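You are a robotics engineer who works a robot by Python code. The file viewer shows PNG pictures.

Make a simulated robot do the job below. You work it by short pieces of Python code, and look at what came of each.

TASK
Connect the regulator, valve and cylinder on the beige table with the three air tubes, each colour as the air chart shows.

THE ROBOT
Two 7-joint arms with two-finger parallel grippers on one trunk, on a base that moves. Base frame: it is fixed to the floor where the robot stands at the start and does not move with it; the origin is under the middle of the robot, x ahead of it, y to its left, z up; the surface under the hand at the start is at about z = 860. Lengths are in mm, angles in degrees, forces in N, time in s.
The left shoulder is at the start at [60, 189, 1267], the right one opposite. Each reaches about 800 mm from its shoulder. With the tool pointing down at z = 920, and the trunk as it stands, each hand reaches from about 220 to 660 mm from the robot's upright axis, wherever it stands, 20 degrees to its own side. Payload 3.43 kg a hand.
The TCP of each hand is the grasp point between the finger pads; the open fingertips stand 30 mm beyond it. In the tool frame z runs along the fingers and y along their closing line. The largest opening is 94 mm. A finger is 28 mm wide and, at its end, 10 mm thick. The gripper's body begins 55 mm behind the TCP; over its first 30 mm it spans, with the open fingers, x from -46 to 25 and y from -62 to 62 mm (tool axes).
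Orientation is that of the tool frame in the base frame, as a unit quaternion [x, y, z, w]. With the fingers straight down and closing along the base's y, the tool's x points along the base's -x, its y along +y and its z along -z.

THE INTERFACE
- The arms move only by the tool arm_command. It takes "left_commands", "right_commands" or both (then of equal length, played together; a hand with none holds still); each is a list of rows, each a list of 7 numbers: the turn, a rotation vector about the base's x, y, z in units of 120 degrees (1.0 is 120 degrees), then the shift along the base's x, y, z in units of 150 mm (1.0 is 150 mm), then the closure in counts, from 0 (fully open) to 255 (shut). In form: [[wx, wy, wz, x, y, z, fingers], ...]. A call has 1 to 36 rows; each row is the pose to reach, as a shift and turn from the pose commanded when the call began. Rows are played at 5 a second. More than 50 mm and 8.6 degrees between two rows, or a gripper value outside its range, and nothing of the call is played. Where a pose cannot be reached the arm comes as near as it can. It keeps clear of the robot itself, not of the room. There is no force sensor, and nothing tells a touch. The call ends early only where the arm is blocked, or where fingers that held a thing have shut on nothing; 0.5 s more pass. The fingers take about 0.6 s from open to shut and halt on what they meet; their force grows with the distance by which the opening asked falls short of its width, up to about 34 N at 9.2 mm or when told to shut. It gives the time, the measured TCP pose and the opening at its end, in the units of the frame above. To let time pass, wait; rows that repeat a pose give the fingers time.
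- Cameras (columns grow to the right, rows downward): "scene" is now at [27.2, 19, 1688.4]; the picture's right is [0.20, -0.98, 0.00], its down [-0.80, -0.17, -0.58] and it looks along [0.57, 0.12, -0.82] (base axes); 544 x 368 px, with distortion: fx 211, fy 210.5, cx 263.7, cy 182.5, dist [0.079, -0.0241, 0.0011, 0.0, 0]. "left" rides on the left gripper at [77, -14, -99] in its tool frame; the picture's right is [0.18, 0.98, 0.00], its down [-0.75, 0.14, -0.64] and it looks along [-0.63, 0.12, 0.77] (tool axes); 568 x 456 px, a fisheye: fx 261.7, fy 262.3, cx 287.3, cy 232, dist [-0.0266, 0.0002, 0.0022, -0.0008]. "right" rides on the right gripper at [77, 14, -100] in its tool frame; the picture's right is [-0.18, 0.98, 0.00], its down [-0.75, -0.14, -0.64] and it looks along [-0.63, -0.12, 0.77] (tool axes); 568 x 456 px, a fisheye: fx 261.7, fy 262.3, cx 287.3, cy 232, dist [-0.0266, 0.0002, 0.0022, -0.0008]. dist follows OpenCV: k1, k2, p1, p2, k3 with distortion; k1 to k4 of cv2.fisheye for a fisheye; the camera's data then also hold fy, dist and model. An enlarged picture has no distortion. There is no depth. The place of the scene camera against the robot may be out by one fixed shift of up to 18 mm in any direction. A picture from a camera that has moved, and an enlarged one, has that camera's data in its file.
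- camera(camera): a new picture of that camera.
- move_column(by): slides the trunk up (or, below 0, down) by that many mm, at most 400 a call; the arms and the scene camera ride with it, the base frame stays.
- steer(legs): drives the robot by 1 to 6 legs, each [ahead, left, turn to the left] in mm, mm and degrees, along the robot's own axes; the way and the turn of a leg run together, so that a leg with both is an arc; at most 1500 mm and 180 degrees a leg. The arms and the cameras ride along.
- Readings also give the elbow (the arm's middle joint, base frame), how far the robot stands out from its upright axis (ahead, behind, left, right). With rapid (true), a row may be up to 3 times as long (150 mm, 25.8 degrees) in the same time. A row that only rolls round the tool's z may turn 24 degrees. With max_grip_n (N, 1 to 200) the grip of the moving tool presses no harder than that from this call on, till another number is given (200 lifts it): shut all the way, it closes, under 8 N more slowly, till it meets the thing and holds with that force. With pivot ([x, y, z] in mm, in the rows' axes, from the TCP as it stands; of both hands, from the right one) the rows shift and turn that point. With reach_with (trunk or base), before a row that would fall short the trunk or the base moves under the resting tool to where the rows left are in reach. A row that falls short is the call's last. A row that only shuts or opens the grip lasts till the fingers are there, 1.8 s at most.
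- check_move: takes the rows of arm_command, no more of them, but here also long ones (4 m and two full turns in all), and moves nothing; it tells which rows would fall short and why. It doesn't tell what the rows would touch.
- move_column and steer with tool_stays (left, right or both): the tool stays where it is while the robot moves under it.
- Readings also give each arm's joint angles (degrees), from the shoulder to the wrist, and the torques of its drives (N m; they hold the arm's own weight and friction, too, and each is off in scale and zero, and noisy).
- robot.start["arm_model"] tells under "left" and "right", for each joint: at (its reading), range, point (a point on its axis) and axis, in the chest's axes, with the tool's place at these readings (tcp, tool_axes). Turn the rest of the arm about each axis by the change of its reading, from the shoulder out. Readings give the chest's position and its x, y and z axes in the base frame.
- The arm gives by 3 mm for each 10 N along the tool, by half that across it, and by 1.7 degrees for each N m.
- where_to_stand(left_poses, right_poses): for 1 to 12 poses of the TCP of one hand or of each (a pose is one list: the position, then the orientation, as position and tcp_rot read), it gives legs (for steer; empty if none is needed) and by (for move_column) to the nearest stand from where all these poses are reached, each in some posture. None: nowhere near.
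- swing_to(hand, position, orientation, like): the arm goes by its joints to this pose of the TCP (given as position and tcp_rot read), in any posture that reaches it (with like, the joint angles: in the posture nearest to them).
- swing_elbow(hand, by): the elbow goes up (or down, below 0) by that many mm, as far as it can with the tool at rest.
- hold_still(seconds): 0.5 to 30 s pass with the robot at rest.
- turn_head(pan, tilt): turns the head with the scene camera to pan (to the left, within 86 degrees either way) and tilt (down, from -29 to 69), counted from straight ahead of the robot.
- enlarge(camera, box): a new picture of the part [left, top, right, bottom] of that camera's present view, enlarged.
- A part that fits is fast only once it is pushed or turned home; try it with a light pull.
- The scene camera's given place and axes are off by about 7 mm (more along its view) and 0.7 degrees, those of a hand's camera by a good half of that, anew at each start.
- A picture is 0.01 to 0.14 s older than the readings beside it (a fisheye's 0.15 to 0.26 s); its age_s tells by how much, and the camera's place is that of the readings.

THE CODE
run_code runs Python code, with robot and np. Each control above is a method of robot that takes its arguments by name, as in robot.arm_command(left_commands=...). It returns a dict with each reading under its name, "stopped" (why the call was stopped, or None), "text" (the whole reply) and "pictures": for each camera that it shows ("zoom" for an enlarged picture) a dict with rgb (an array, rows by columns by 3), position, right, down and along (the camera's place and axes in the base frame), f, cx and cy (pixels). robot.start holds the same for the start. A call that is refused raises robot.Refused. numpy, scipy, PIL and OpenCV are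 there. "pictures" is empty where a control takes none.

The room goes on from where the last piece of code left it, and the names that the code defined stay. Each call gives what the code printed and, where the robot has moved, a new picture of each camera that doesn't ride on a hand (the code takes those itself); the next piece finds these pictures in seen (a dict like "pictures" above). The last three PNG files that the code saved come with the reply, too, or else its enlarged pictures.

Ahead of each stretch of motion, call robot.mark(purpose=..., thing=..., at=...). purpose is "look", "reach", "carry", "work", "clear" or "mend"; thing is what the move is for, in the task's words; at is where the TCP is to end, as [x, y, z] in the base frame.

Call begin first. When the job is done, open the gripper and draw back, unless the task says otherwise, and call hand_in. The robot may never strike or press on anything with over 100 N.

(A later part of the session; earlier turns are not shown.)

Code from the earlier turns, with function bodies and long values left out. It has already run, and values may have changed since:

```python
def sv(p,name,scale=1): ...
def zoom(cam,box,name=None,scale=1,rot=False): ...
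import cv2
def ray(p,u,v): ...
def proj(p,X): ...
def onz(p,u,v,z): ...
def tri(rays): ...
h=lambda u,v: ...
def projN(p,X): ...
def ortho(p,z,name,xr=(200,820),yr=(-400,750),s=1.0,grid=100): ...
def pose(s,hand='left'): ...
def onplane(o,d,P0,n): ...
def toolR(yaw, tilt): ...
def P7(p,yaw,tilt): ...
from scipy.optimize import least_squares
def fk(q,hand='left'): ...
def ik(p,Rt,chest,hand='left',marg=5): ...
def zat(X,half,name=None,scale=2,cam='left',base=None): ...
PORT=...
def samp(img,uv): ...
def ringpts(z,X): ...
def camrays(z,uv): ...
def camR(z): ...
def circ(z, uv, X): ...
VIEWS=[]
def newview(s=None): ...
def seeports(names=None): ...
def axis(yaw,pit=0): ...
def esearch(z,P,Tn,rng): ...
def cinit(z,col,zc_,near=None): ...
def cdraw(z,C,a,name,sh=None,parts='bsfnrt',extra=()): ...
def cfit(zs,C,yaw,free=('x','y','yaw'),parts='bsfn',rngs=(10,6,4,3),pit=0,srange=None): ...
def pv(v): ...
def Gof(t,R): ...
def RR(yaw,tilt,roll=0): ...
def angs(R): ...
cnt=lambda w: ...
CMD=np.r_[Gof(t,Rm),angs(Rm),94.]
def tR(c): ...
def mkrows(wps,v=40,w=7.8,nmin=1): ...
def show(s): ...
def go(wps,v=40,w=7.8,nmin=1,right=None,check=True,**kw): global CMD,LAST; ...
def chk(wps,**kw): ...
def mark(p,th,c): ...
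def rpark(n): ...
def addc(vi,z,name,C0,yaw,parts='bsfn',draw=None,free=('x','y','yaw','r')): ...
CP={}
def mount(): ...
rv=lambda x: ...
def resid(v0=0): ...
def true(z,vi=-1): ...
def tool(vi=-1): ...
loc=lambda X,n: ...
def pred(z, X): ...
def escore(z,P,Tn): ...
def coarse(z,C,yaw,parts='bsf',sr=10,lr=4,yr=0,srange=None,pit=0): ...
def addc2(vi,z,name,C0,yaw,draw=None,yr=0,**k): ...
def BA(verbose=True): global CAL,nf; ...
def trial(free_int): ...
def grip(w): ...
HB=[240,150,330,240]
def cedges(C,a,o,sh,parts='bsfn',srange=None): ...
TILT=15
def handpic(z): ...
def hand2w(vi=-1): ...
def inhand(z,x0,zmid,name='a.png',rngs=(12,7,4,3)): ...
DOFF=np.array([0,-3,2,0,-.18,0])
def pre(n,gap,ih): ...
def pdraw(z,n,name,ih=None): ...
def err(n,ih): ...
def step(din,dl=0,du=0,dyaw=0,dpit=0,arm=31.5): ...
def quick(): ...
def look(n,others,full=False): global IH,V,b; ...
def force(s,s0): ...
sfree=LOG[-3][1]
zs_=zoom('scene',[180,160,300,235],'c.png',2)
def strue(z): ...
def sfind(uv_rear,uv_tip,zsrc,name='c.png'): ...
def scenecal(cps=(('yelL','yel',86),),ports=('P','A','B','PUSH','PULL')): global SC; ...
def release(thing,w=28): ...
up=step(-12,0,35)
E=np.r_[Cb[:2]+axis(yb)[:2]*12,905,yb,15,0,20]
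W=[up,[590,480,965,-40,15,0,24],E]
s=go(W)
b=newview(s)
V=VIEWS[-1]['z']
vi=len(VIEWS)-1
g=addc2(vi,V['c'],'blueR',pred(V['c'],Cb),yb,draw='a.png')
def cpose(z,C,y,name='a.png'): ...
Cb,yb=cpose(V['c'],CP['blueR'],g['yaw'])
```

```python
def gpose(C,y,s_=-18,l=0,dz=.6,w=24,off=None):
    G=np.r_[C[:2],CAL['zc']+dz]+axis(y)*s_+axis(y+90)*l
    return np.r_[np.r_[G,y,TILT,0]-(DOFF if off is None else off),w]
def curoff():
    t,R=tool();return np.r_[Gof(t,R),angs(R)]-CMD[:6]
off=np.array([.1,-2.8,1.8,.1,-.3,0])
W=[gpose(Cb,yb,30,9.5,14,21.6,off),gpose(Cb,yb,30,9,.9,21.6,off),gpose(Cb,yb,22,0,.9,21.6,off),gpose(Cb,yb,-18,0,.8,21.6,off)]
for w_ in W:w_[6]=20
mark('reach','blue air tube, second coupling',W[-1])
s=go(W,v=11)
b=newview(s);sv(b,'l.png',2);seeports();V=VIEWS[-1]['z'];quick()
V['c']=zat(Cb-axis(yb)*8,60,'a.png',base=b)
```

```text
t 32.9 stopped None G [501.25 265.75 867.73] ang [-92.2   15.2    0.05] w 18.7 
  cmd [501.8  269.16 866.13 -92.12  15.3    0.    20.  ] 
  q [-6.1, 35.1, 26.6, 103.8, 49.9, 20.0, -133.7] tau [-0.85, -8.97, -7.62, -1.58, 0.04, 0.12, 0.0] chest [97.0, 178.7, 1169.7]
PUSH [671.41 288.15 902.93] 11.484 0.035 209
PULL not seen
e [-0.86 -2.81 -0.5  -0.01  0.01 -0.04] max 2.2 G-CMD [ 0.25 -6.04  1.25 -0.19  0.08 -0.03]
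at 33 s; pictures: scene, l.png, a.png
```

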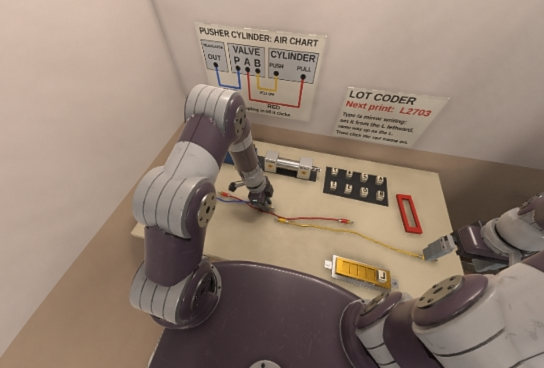

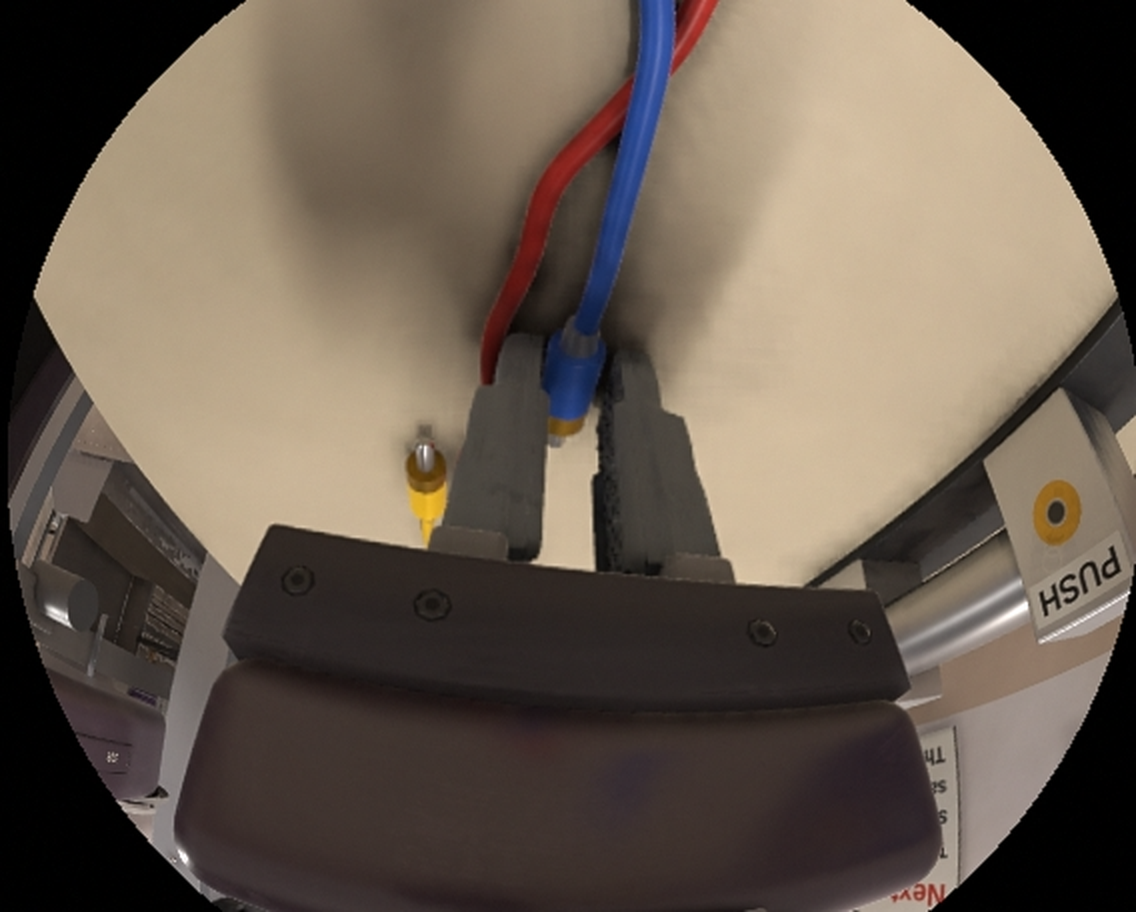

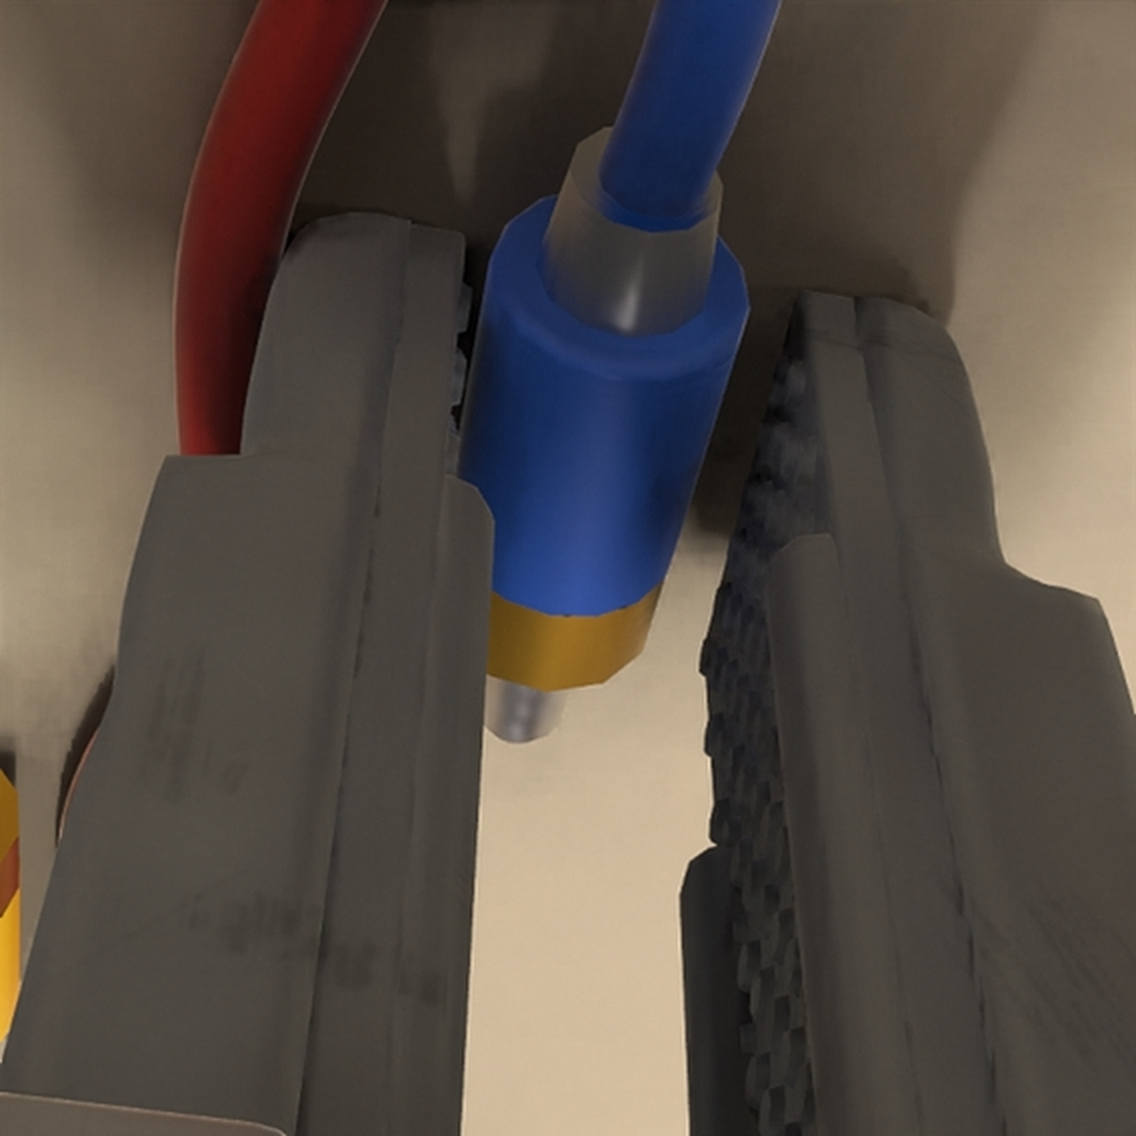

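```python
vi=len(VIEWS)-1
def seec(n,y,half=45):
    V[n]=zat(CP[n],half,base=b);return addc2(len(VIEWS)-1,V[n],n,pred(V[n],CP[n]),y,draw='b.png')
seec('yelL',86);quick();C_,y_=coarse(true(V['c']),Cb,yb,'sfF',sr=5,lr=2);Cb2,yb2=cpose(V['c'],C_,yb)
G,Rh=hand2w();rel=Rh.T@(Cb2-G);print('shoulder in hand',rel)
assert abs(rel[2])<2 and abs(rel[0]-16)<4
c=CMD.copy();c[:3]+=Rh@np.array([rel[0]-18,rel[1],0]);s=go([c])
s=grip(0)
b=newview(s);seeports(['PUSH']);V=VIEWS[-1]['z'];seec('yelL',86);quick()
G,Rh=hand2w();zm=CAL['zc']-G[2];print('zmid',zm,'level pitch',np.degrees(np.arcsin((Rh.T@axis(yb))[2])),'shoulder',Rh.T@(Cb2-G))
V['hand']=zoom('left',HB);IH=inhand(V['hand'],[17.7,0,0,0],zm)
```

```text
{'x': 455.13, 'y': 217.91, 'z': 865.93, 'yaw': 86.44, 'pit': 0.0, 'r': 7.44, 'lb': 7.96, 'L': 29.94, 'rn': 3.14, 'ln': 13.9, 'rf1': 4.71, 'rf2': 4.16, 'lf': 7.02, 'res': 0.31}
e [-0.56 -3.   -0.61 -0.01  0.01 -0.02] max 2.3 G-CMD [ 0.58 -6.23  1.15 -0.17  0.08 -0.03]
coupling [500.49 250.69 867.13] -92.4 res 0.56 pitch if free -0.77
shoulder in hand [12.29 -1.4  -0.23]
t 33.4 stopped None G [500.31 271.55 866.26] ang [-92.37  15.45  -0.01] w 18.7 
  cmd [500.63 274.92 866.09 -92.12  15.3    0.    20.  ] 
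  q [-5.2, 34.7, 27.2, 103.8, 50.1, 20.1, -134.9] tau [-0.26, -8.05, -7.07, -1.4, -0.16, -0.23, -0.01] chest [95.8, 178.0, 1168.7]
t 33.9 stopped None G [501.52 271.52 866.94] ang [-92.21  15.29  -0.03] w 14.0 
  cmd [500.63 274.92 866.09 -92.12  15.3    0.     0.  ] 
  q [-5.1, 34.7, 27.3, 103.9, 50.1, 20.0, -134.9] tau [-0.12, -8.75, -6.89, -1.38, -0.08, 0.17, 0.04] chest [95.9, 178.2, 1168.7]
PUSH [671.18 284.42 902.43] 11.53 0.037 213
{'x': 454.03, 'y': 214.82, 'z': 865.88, 'yaw': 86.25, 'pit': 0.0, 'r': 7.44, 'lb': 7.96, 'L': 29.94, 'rn': 3.14, 'ln': 13.9, 'rf1': 4.71, 'rf2': 4.16, 'lf': 7.02, 'res': 0.39}
e [ 0.44  0.09 -0.51  0.01 -0.01  0.01] max 0.5 G-CMD [ 0.72 -3.48  0.98 -0.06  0.02 -0.01]
zmid 0.05884477120162046 level pitch -0.3203035967768058 shoulder [20.76 -0.06 -0.06]
in hand: shoulder,y,yaw,pitch [19.14  0.04  0.59 -1.24] res 0.39 tip [33.13  0.38 -0.66]
at 34 s; pictures: scene, b.png, a.png
```

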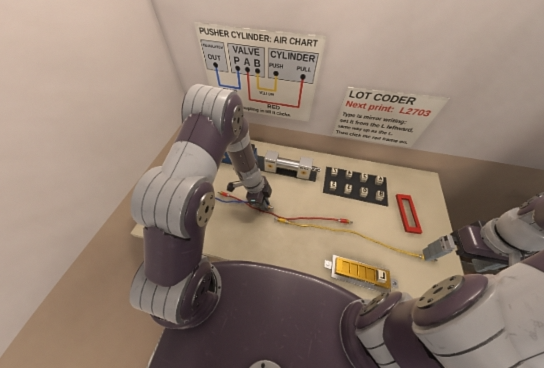

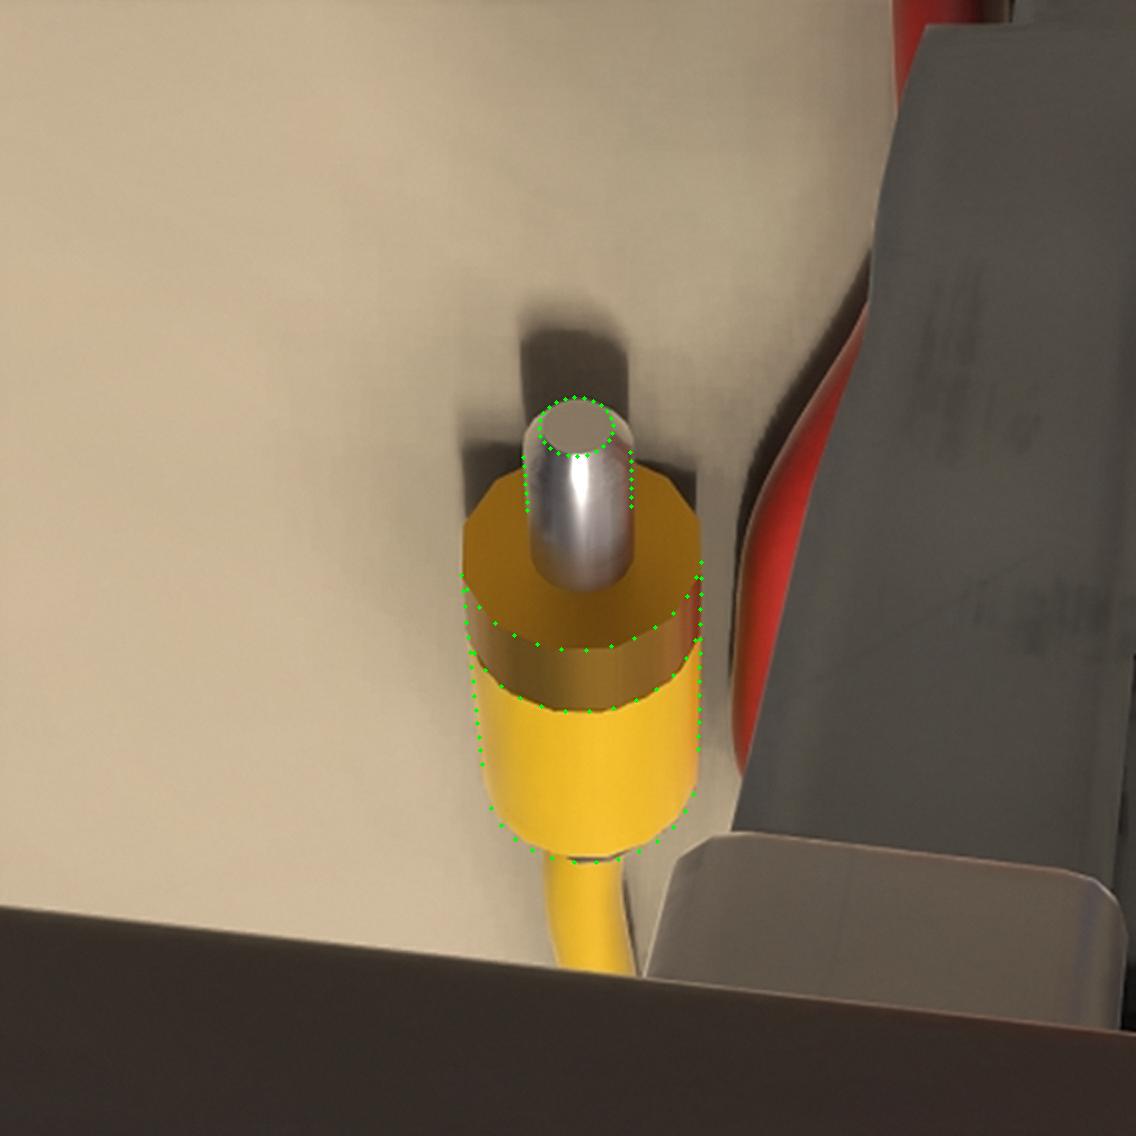

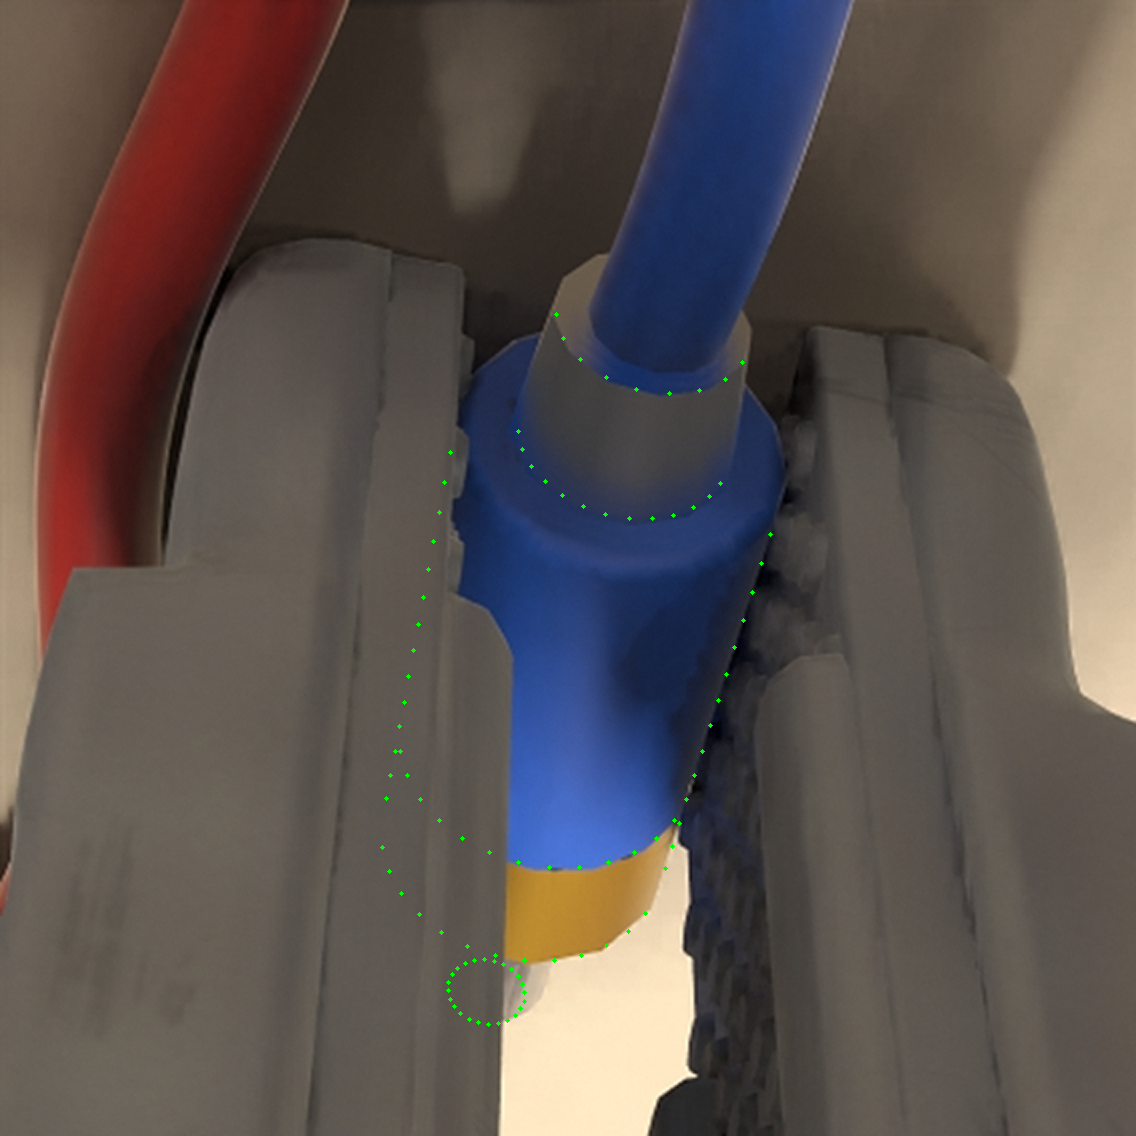

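```python
IH=inhand(V['hand'],IH['x'],zm+.3)
DOFF=np.array([-1,-2.2,.9,.15,-.1,-.2])
E=pre('P',12,IH)
W=[[502,285,915,-88,15,0,0],[535,440,1005,-40,15,0,0],[585,520,950,-5,15,0,0],E];chk(W)
mark('carry','blue air tube to valve P',E)
s=go(W,v=38)
e=look('P',['A','B','PUSH']);sv(b,'l.png',2)
```

```text
in hand: shoulder,y,yaw,pitch [18.79 -0.01  0.59 -1.37] res 0.35 tip [32.78  0.33 -0.43]
16 every row is in reach
t 37.8 stopped None G [638.79 499.24 904.35] ang [-3.89 16.22  0.32] w 13.9 
  cmd [640.58 500.34 903.24  -4.29  16.47   0.2    0.  ] 
  q [18.5, 46.8, 8.6, 93.0, 19.6, 17.2, -40.2] tau [-0.45, -11.2, -9.03, -3.38, 0.13, -0.39, -0.01] chest [97.2, 178.8, 1168.4]
A [680.77 438.87 903.3 ] 11.594 0.029 189
B [677.32 383.29 903.5 ] 11.609 0.031 208
PUSH [671.04 282.19 903.83] 11.566 0.035 270
e [ 1.78 -0.27 -0.94 -0.04  0.    0.03] max 1.4 G-CMD [-1.24 -0.88  1.13  0.28 -0.19  0.2 ]
in hand: shoulder,y,yaw,pitch [18.93 -0.    0.01 -1.21] res 0.5 tip [32.92  0.01 -0.34]
tip rel. to port (in,left,up), yaw, pitch: [-12.19   1.06   0.27  -0.45   0.07]
at 38 s; pictures: scene, a.png, b.png, l.png
```

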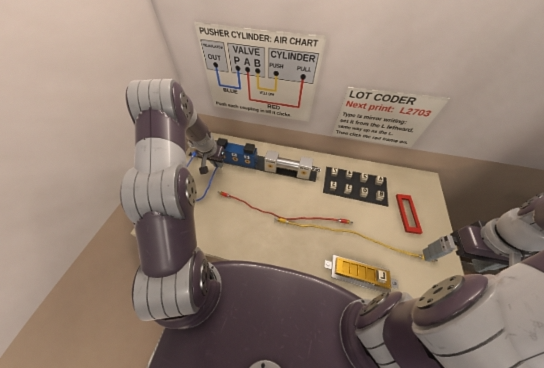

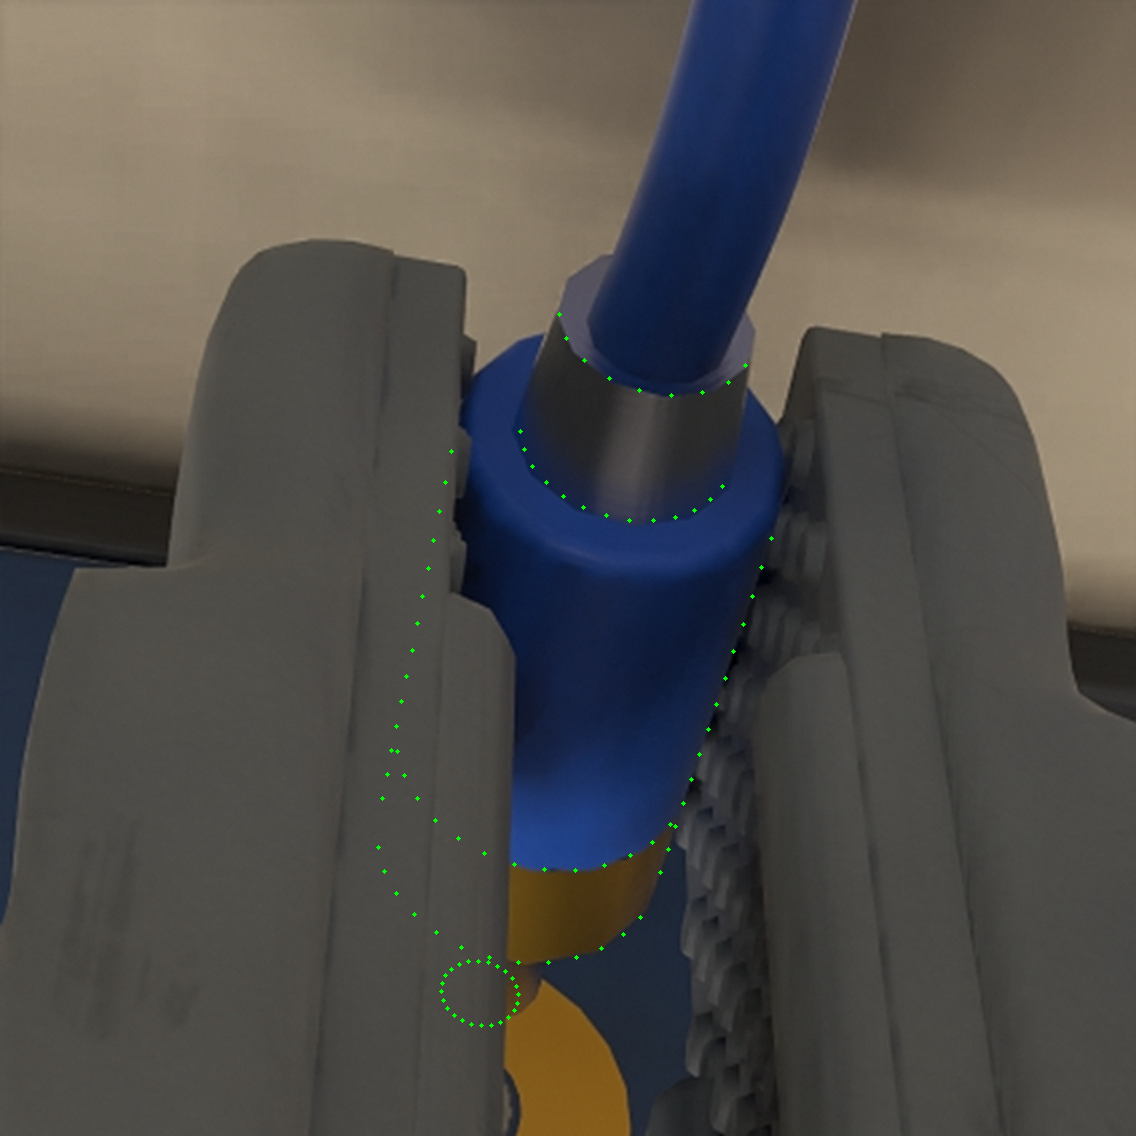

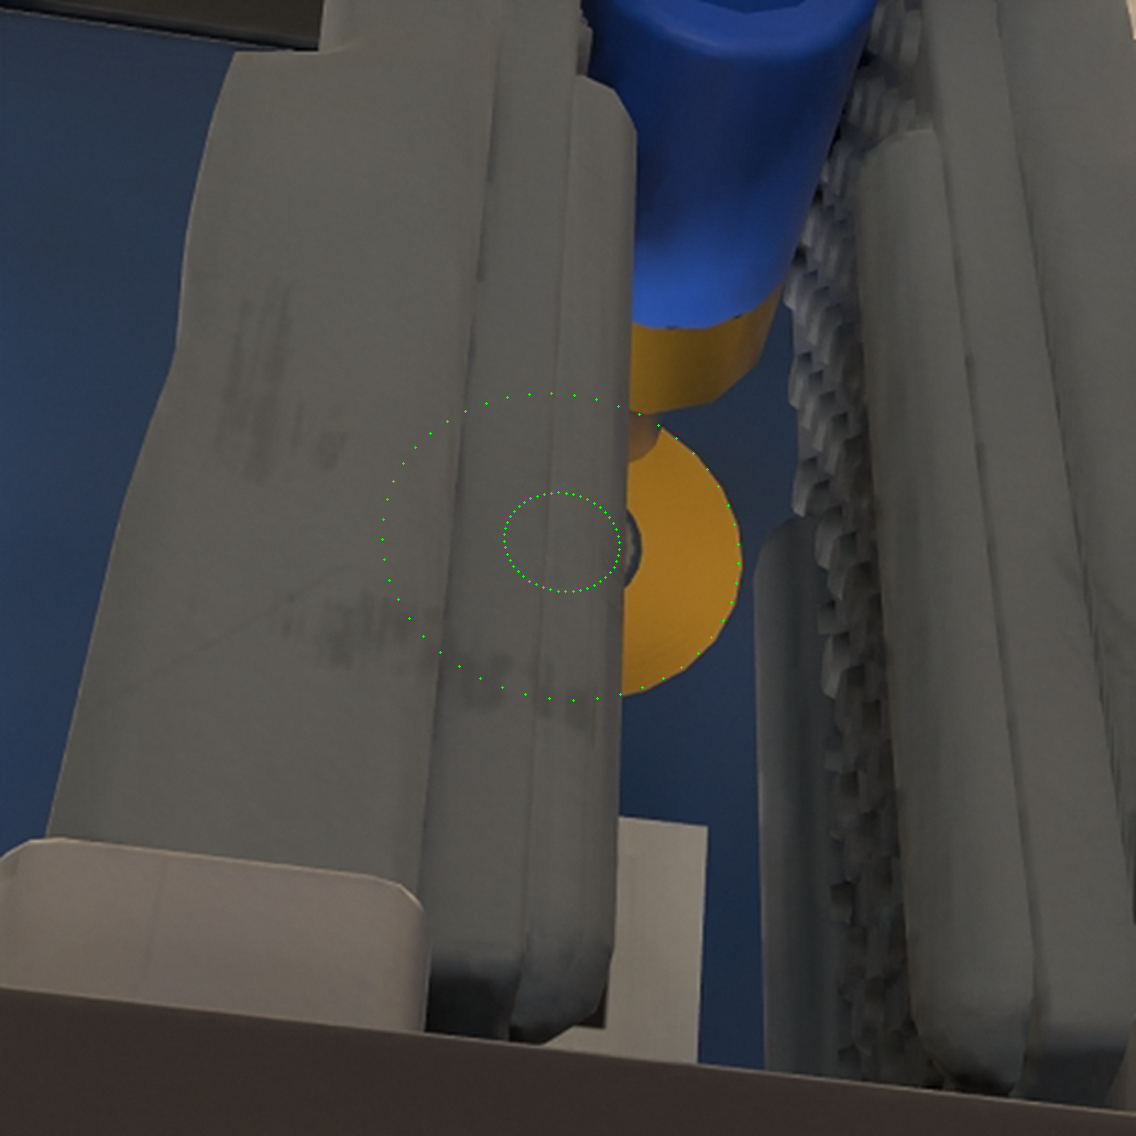

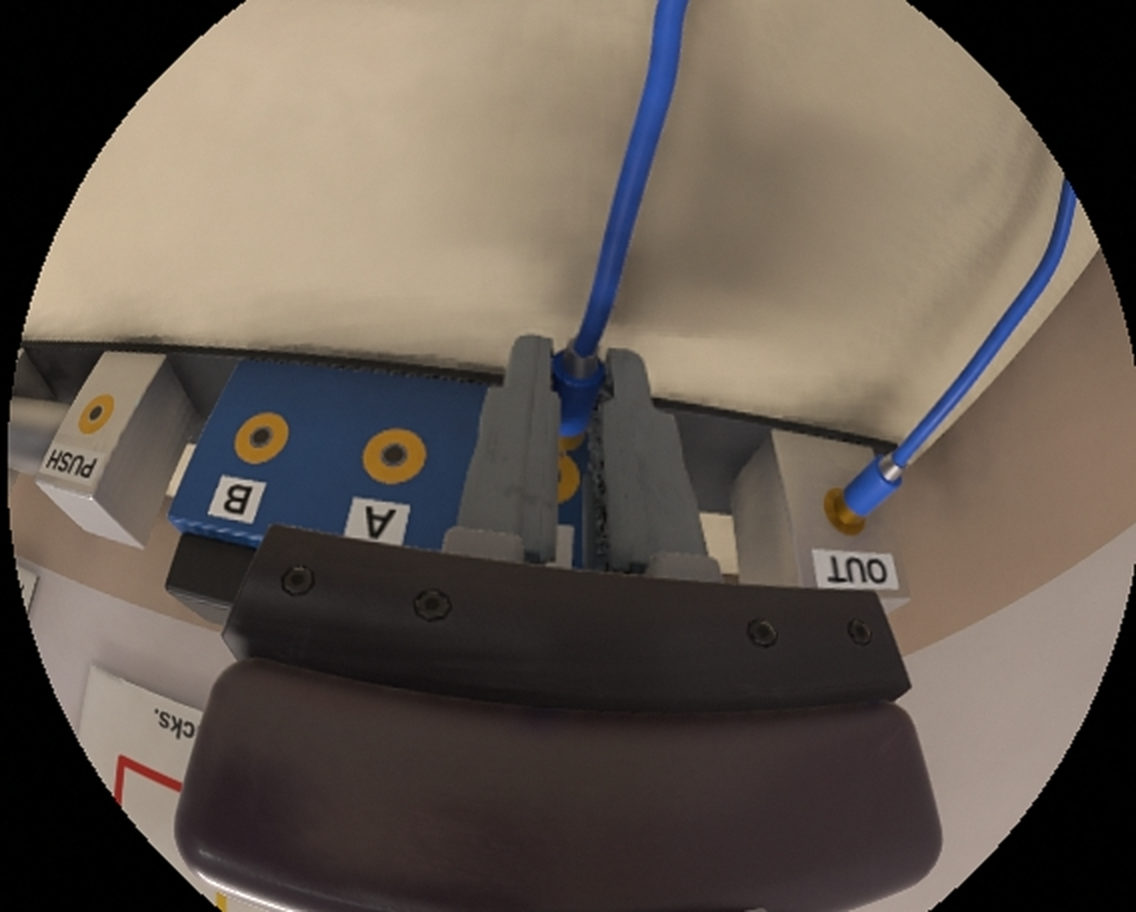

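```python
def insert(n,others,e,thing):
    global sfree
    mark('work',thing,step(14-e[0]))
    sfree=go([step(-2.5-e[0],-e[1]-.1,-e[2]+.2,-e[3]*.7,-e[4]*.7)],v=10)
    e=look(n,others)
    if np.hypot(e[1],e[2])>1.5: print('too far off');return e
    s=go([step(1.2,-e[1]-.1,-e[2]),step(14.5-e[0]+5.5,-e[1],-e[2]+.5)],v=4.5);force(s,sfree)
    e=look(n,others);VIEWS[-1]['load']=True
    return e
def pull(n,others,d=10.):
    s=go([step(-d)],v=6);force(s,sfree);e=look(n,others);VIEWS[-1]['load']=True;return e
e=insert('P',['A','B','PUSH'],e,'blue air tube into valve P')
```

```text
t 38.6 stopped None G [650.29 495.34 904.25] ang [-3.89 16.22  0.32] w 13.9 
  cmd [650.16 498.41 903.2   -3.98  16.42   0.2    0.  ] 
  q [17.6, 48.5, 7.6, 90.9, 17.5, 18.5, -37.2] tau [-0.1, -11.6, -9.03, -3.64, 0.16, -0.48, -0.02] chest [97.4, 178.7, 1168.4]
A [680.73 438.32 905.66] 11.343 0.032 178
B [677.36 384.02 905.95] 11.335 0.039 197
PUSH [671.24 285.39 906.54] 11.292 0.039 260
e [-1.33  1.39 -1.05  0.    0.02 -0.01] max 1.1 G-CMD [-1.53 -1.84  0.76 -0.07 -0.2   0.21]
in hand: shoulder,y,yaw,pitch [18.99 -0.03 -0.12 -1.  ] res 0.47 tip [32.99 -0.1  -0.22]
tip rel. to port (in,left,up), yaw, pitch: [-2.67 -1.38 -0.05 -0.62  0.23]
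t 40.3 stopped None G [664.08 497.35 905.07] ang [-3.89 15.52  0.3 ] w 13.9 
  cmd [672.87 498.38 903.75  -3.98  16.42   0.2    0.  ] 
  q [17.0, 52.0, 5.5, 85.9, 13.4, 22.6, -32.3] tau [-3.08, -13.22, -13.59, -9.27, 0.8, -3.21, -0.02] chest [93.6, 178.1, 1169.4]
force by hand (in,left,up) [16.   -0.47 -3.31]
A [680.74 438.45 904.05] 11.553 0.039 167
B [677.32 383.29 904.44] 11.525 0.047 188
PUSH [671.12 283.45 905.26] 11.442 0.058 254
e [ 0.78  0.54 -0.97  0.02  0.   -0.05] max 1.2 G-CMD [-7.86 -1.58  0.94  0.09 -0.84  0.09]
in hand: shoulder,y,yaw,pitch [19.04 -0.05 -0.01 -0.71] res 0.42 tip [33.04 -0.06 -0.05]
tip rel. to port (in,left,up), yaw, pitch: [13.71  0.    0.47 -0.35 -0.13]
at 40 s; pictures: scene, a.png, b.png
```

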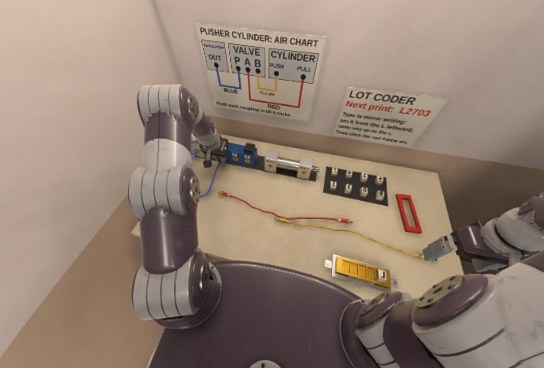

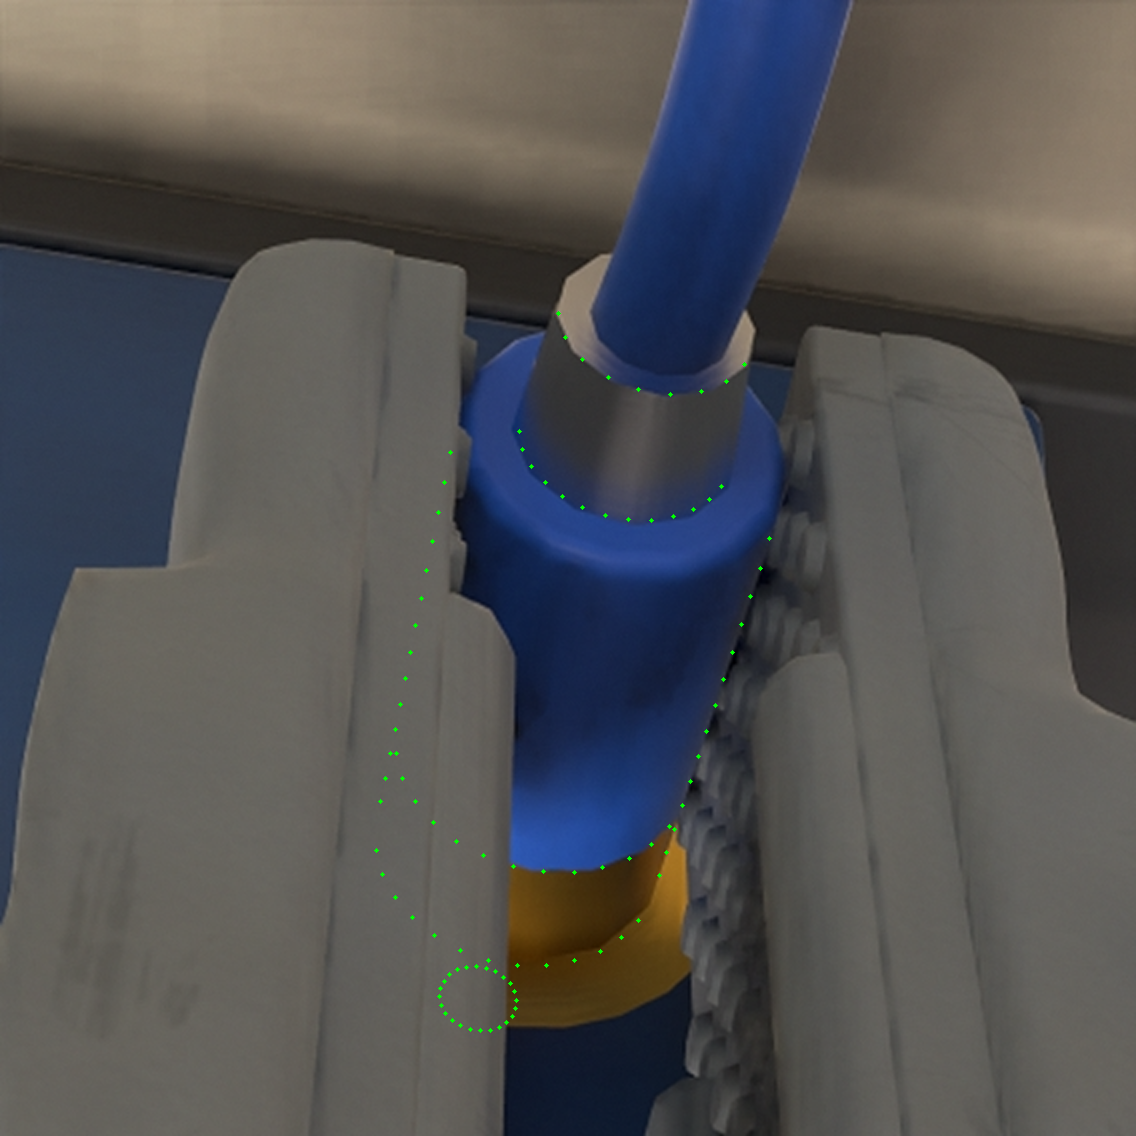

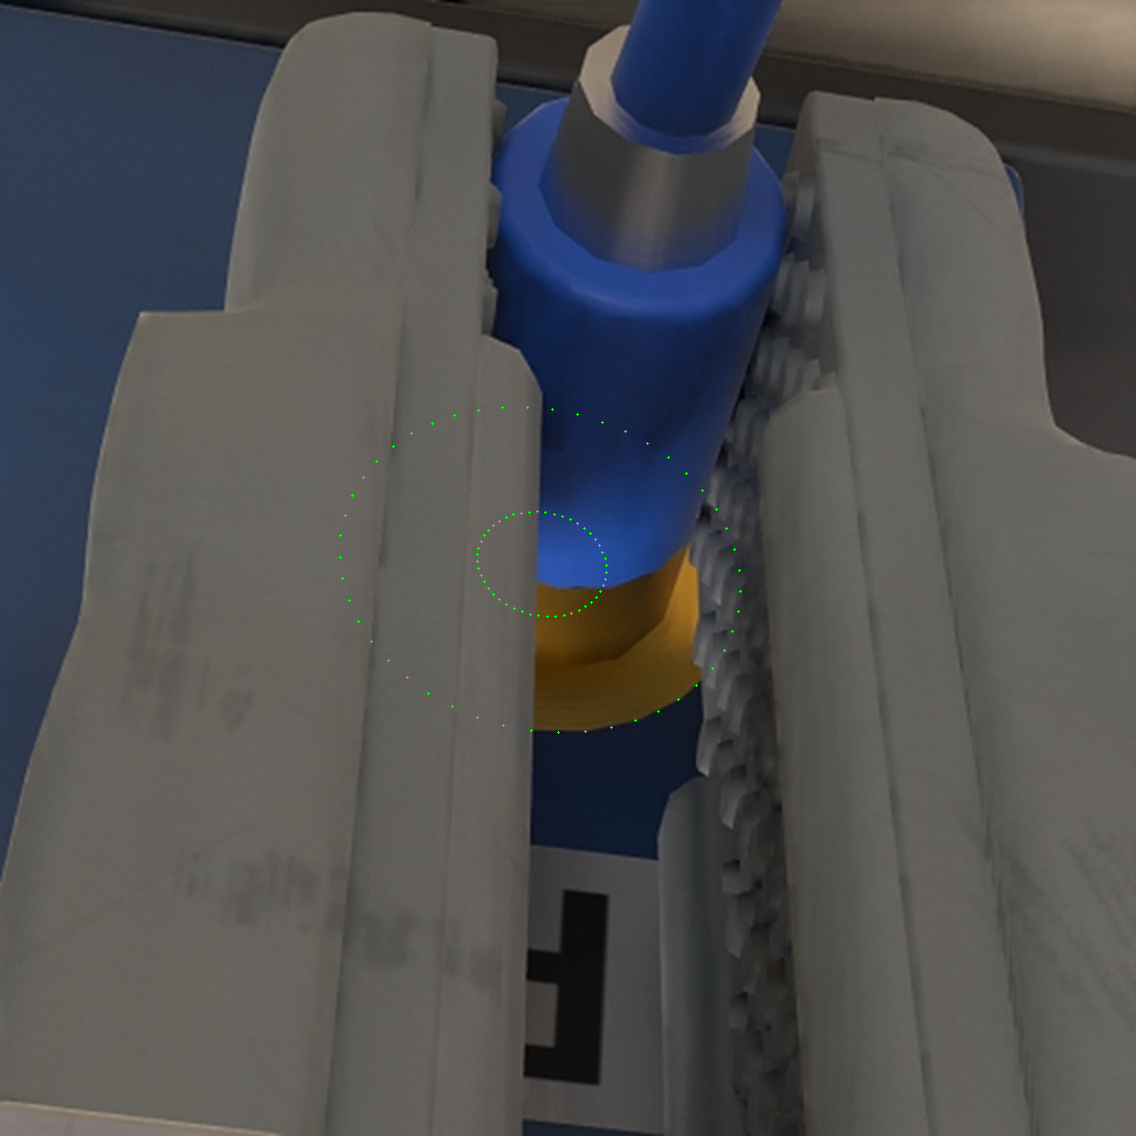

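```python
e=pull('P',['A','B','PUSH'],11)
zs_=zoom('scene',[180,160,300,235],'c.png',2)
```

```text
t 41.3 stopped None G [664.65 497.84 903.93] ang [-3.85 16.78  0.57] w 13.9 
  cmd [661.89 499.06 903.75  -3.98  16.42   0.2    0.  ] 
  q [17.3, 50.2, 6.7, 88.1, 16.0, 19.7, -35.2] tau [0.23, -10.94, -7.31, -1.0, -0.18, 1.45, -0.06] chest [99.8, 178.3, 1169.5]
force by hand (in,left,up) [-9.92 -2.44  4.61]
A [680.75 438.66 903.55] 11.453 0.034 166
B [677.34 383.7  903.82] 11.46 0.034 187
PUSH [671.14 283.72 904.22] 11.389 0.064 253
e [ 0.09  0.57  0.07 -0.02  0.    0.02] max 1.9 G-CMD [ 2.99 -2.09  0.73  0.05  0.41  0.37]
in hand: shoulder,y,yaw,pitch [18.99 -0.04 -0.01 -0.92] res 0.5 tip [32.98 -0.04 -0.17]
tip rel. to port (in,left,up), yaw, pitch: [13.52  0.15  0.87 -0.39  0.92]
at 41 s; pictures: scene, a.png, b.png, c.png
```

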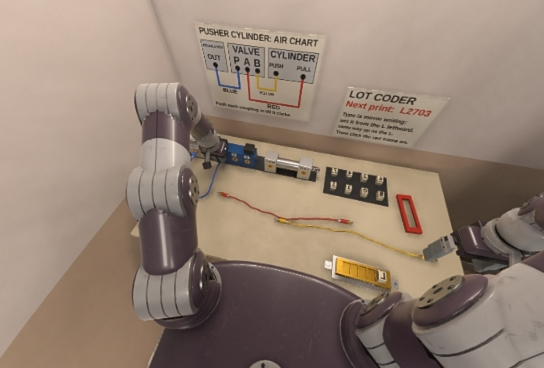

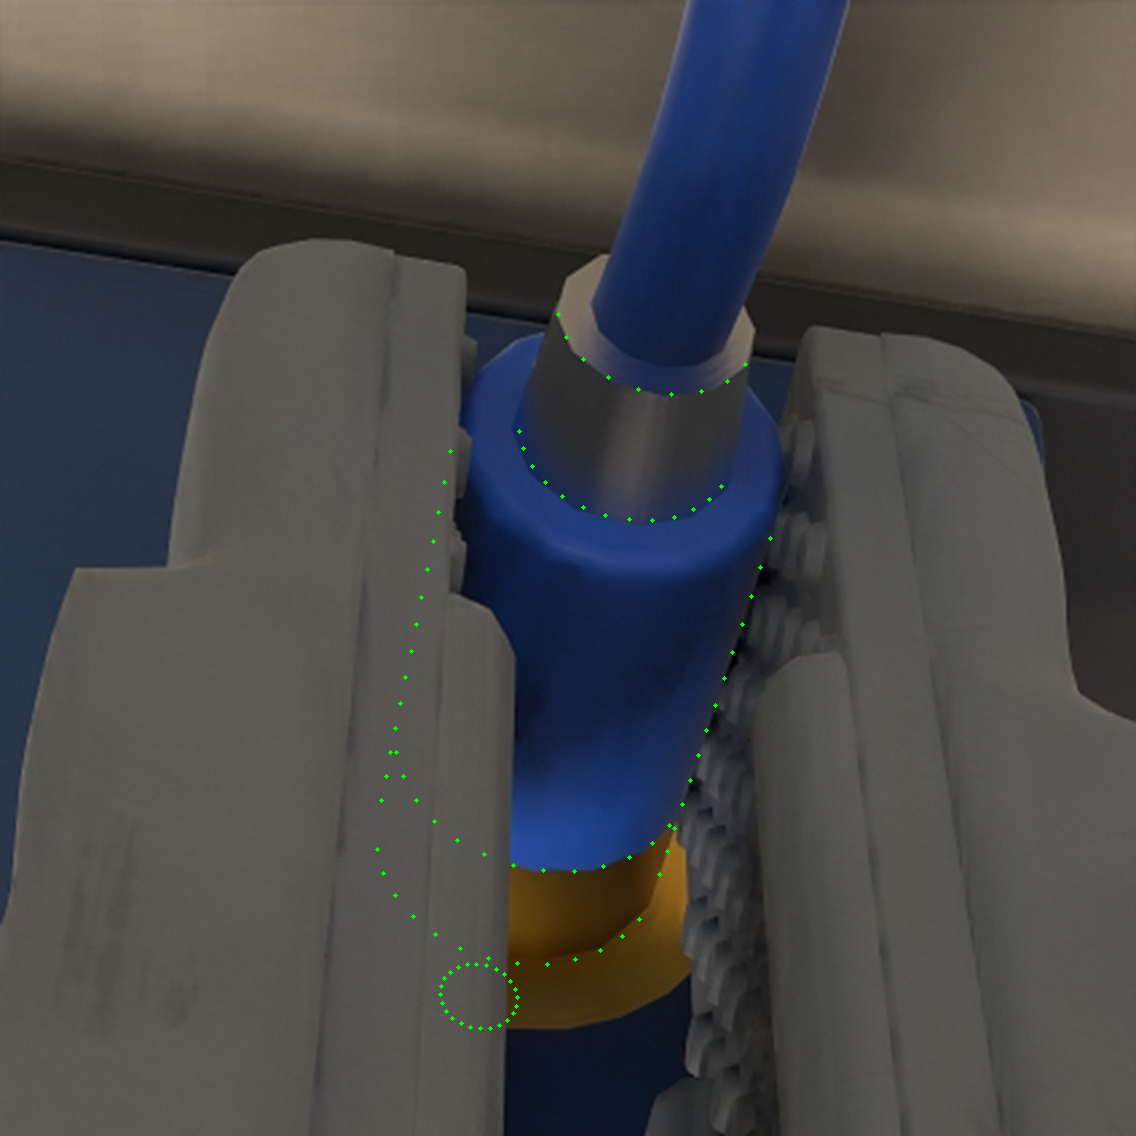

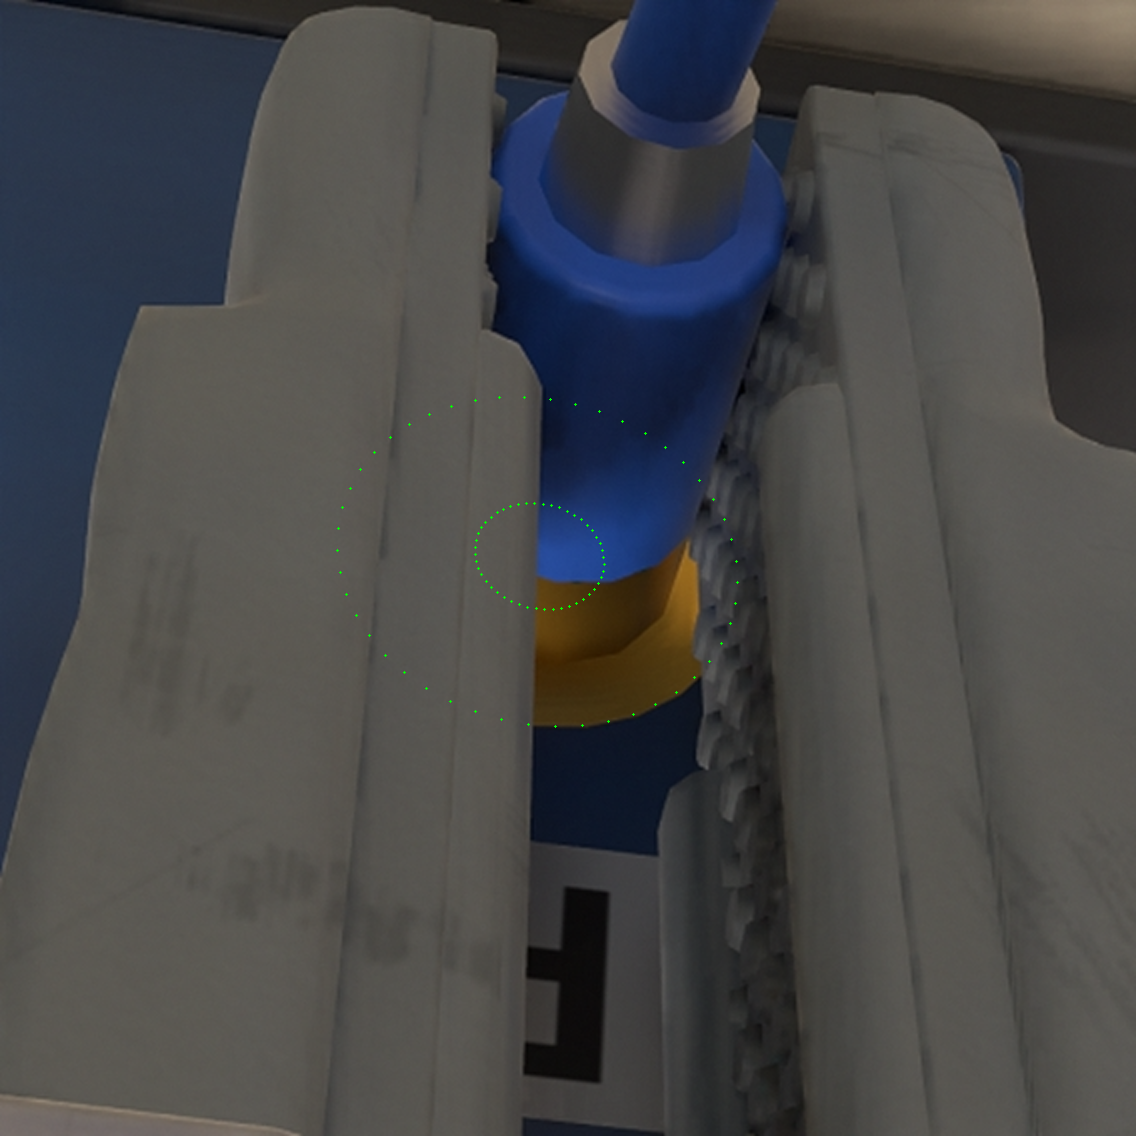

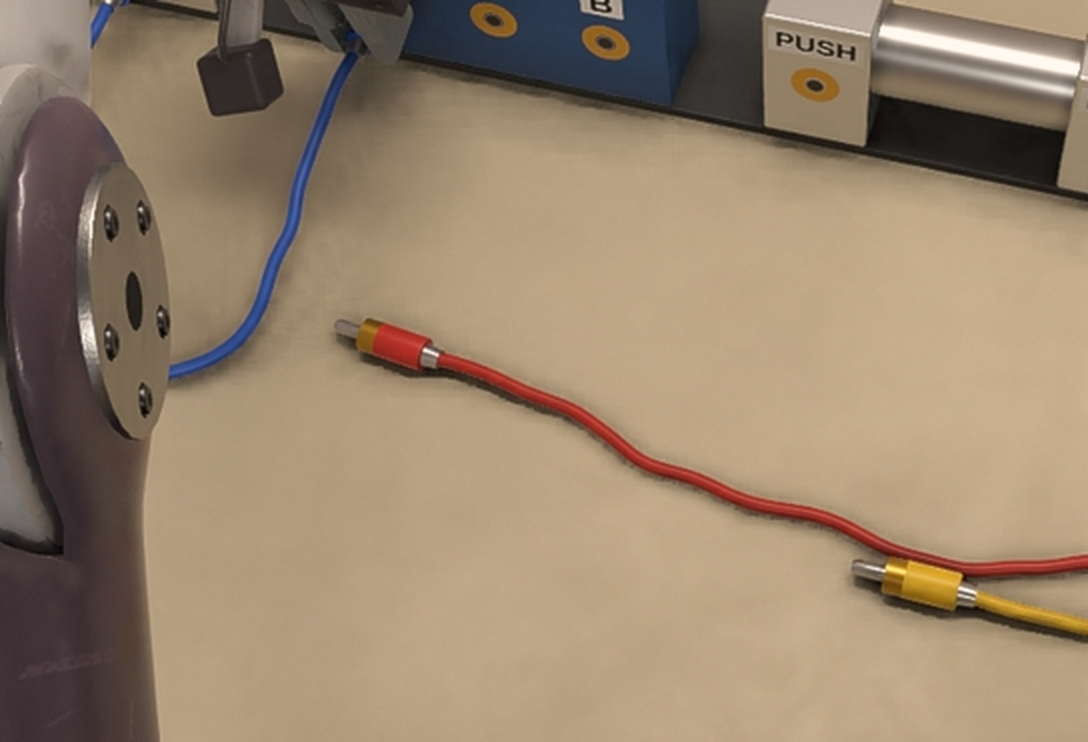

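```python
scenecal(ports=('A','B','PUSH','PULL'));Cr,yr=sfind((438,359),(335,326),zs_)
release('blue air tube at P')
up=step(-12,0,32);up[6]=28
off=np.array([0,-3,1.8,0,-.2,0])
E=gpose(Cr,yr,-20,0,32,32,off)
W=[up,[580,465,945,35,15,0,32],E];chk(W)
mark('reach','red air tube, first coupling',E)
s=go(W)
def above(C,y,ports,cps=()):
    global b,V
    b=newview(LAST);sv(b,'l.png',2);seeports(ports);V=VIEWS[-1]['z']
    for n,yy in cps:seec(n,yy)
    quick();V['c']=zat(C-axis(y)*10,58,base=b)
    C_,y_=coarse(true(V['c']),C,y,'bsfF',sr=5,lr=4,yr=3);return cpose(V['c'],C_,y_)
Cr,yr=above(Cr,yr,['A','B'])
```

```text
[-6.44 -2.69 -5.19  0.43  0.35  0.27] 0.608423618033659
[524.26 458.98 867.13] 80.26415620455822 0.195855918991872
t 42.1 stopped None G [661.89 497.3  904.72] ang [-3.87 15.97  0.43] w 27.8 
  cmd [661.89 499.06 903.75  -3.98  16.42   0.2   28.  ] 
  q [17.4, 50.2, 6.7, 88.2, 15.5, 20.1, -34.8] tau [-0.21, -11.87, -9.14, -3.55, 0.14, -0.38, 0.0] chest [96.4, 178.0, 1169.8]
14 every row is in reach
t 45.3 stopped None G [520.75 439.38 900.53] ang [80.61 15.23  0.19] w 30.8 
  cmd [520.88 442.27 897.33  80.26  15.2    0.    32.  ] 
  q [2.6, 26.2, 33.1, 99.9, -40.9, 23.0, 116.6] tau [-0.35, -8.55, -8.43, -2.53, -0.01, 0.15, -0.01] chest [95.4, 176.4, 1170.1]
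A [680.97 442.07 902.79] 11.492 0.07 219
B [677.53 386.78 903.69] 11.406 0.054 194
e [ 1.12 -1.3   0.89  0.03 -0.02 -0.06] max 1.1 G-CMD [ 0.17 -4.85  3.47  0.28  0.07  0.12]
coupling [524.21 456.27 867.13] 81.17 res 0.54 pitch if free -0.38
at 45 s; pictures: scene, c.png, l.png, a.png
```

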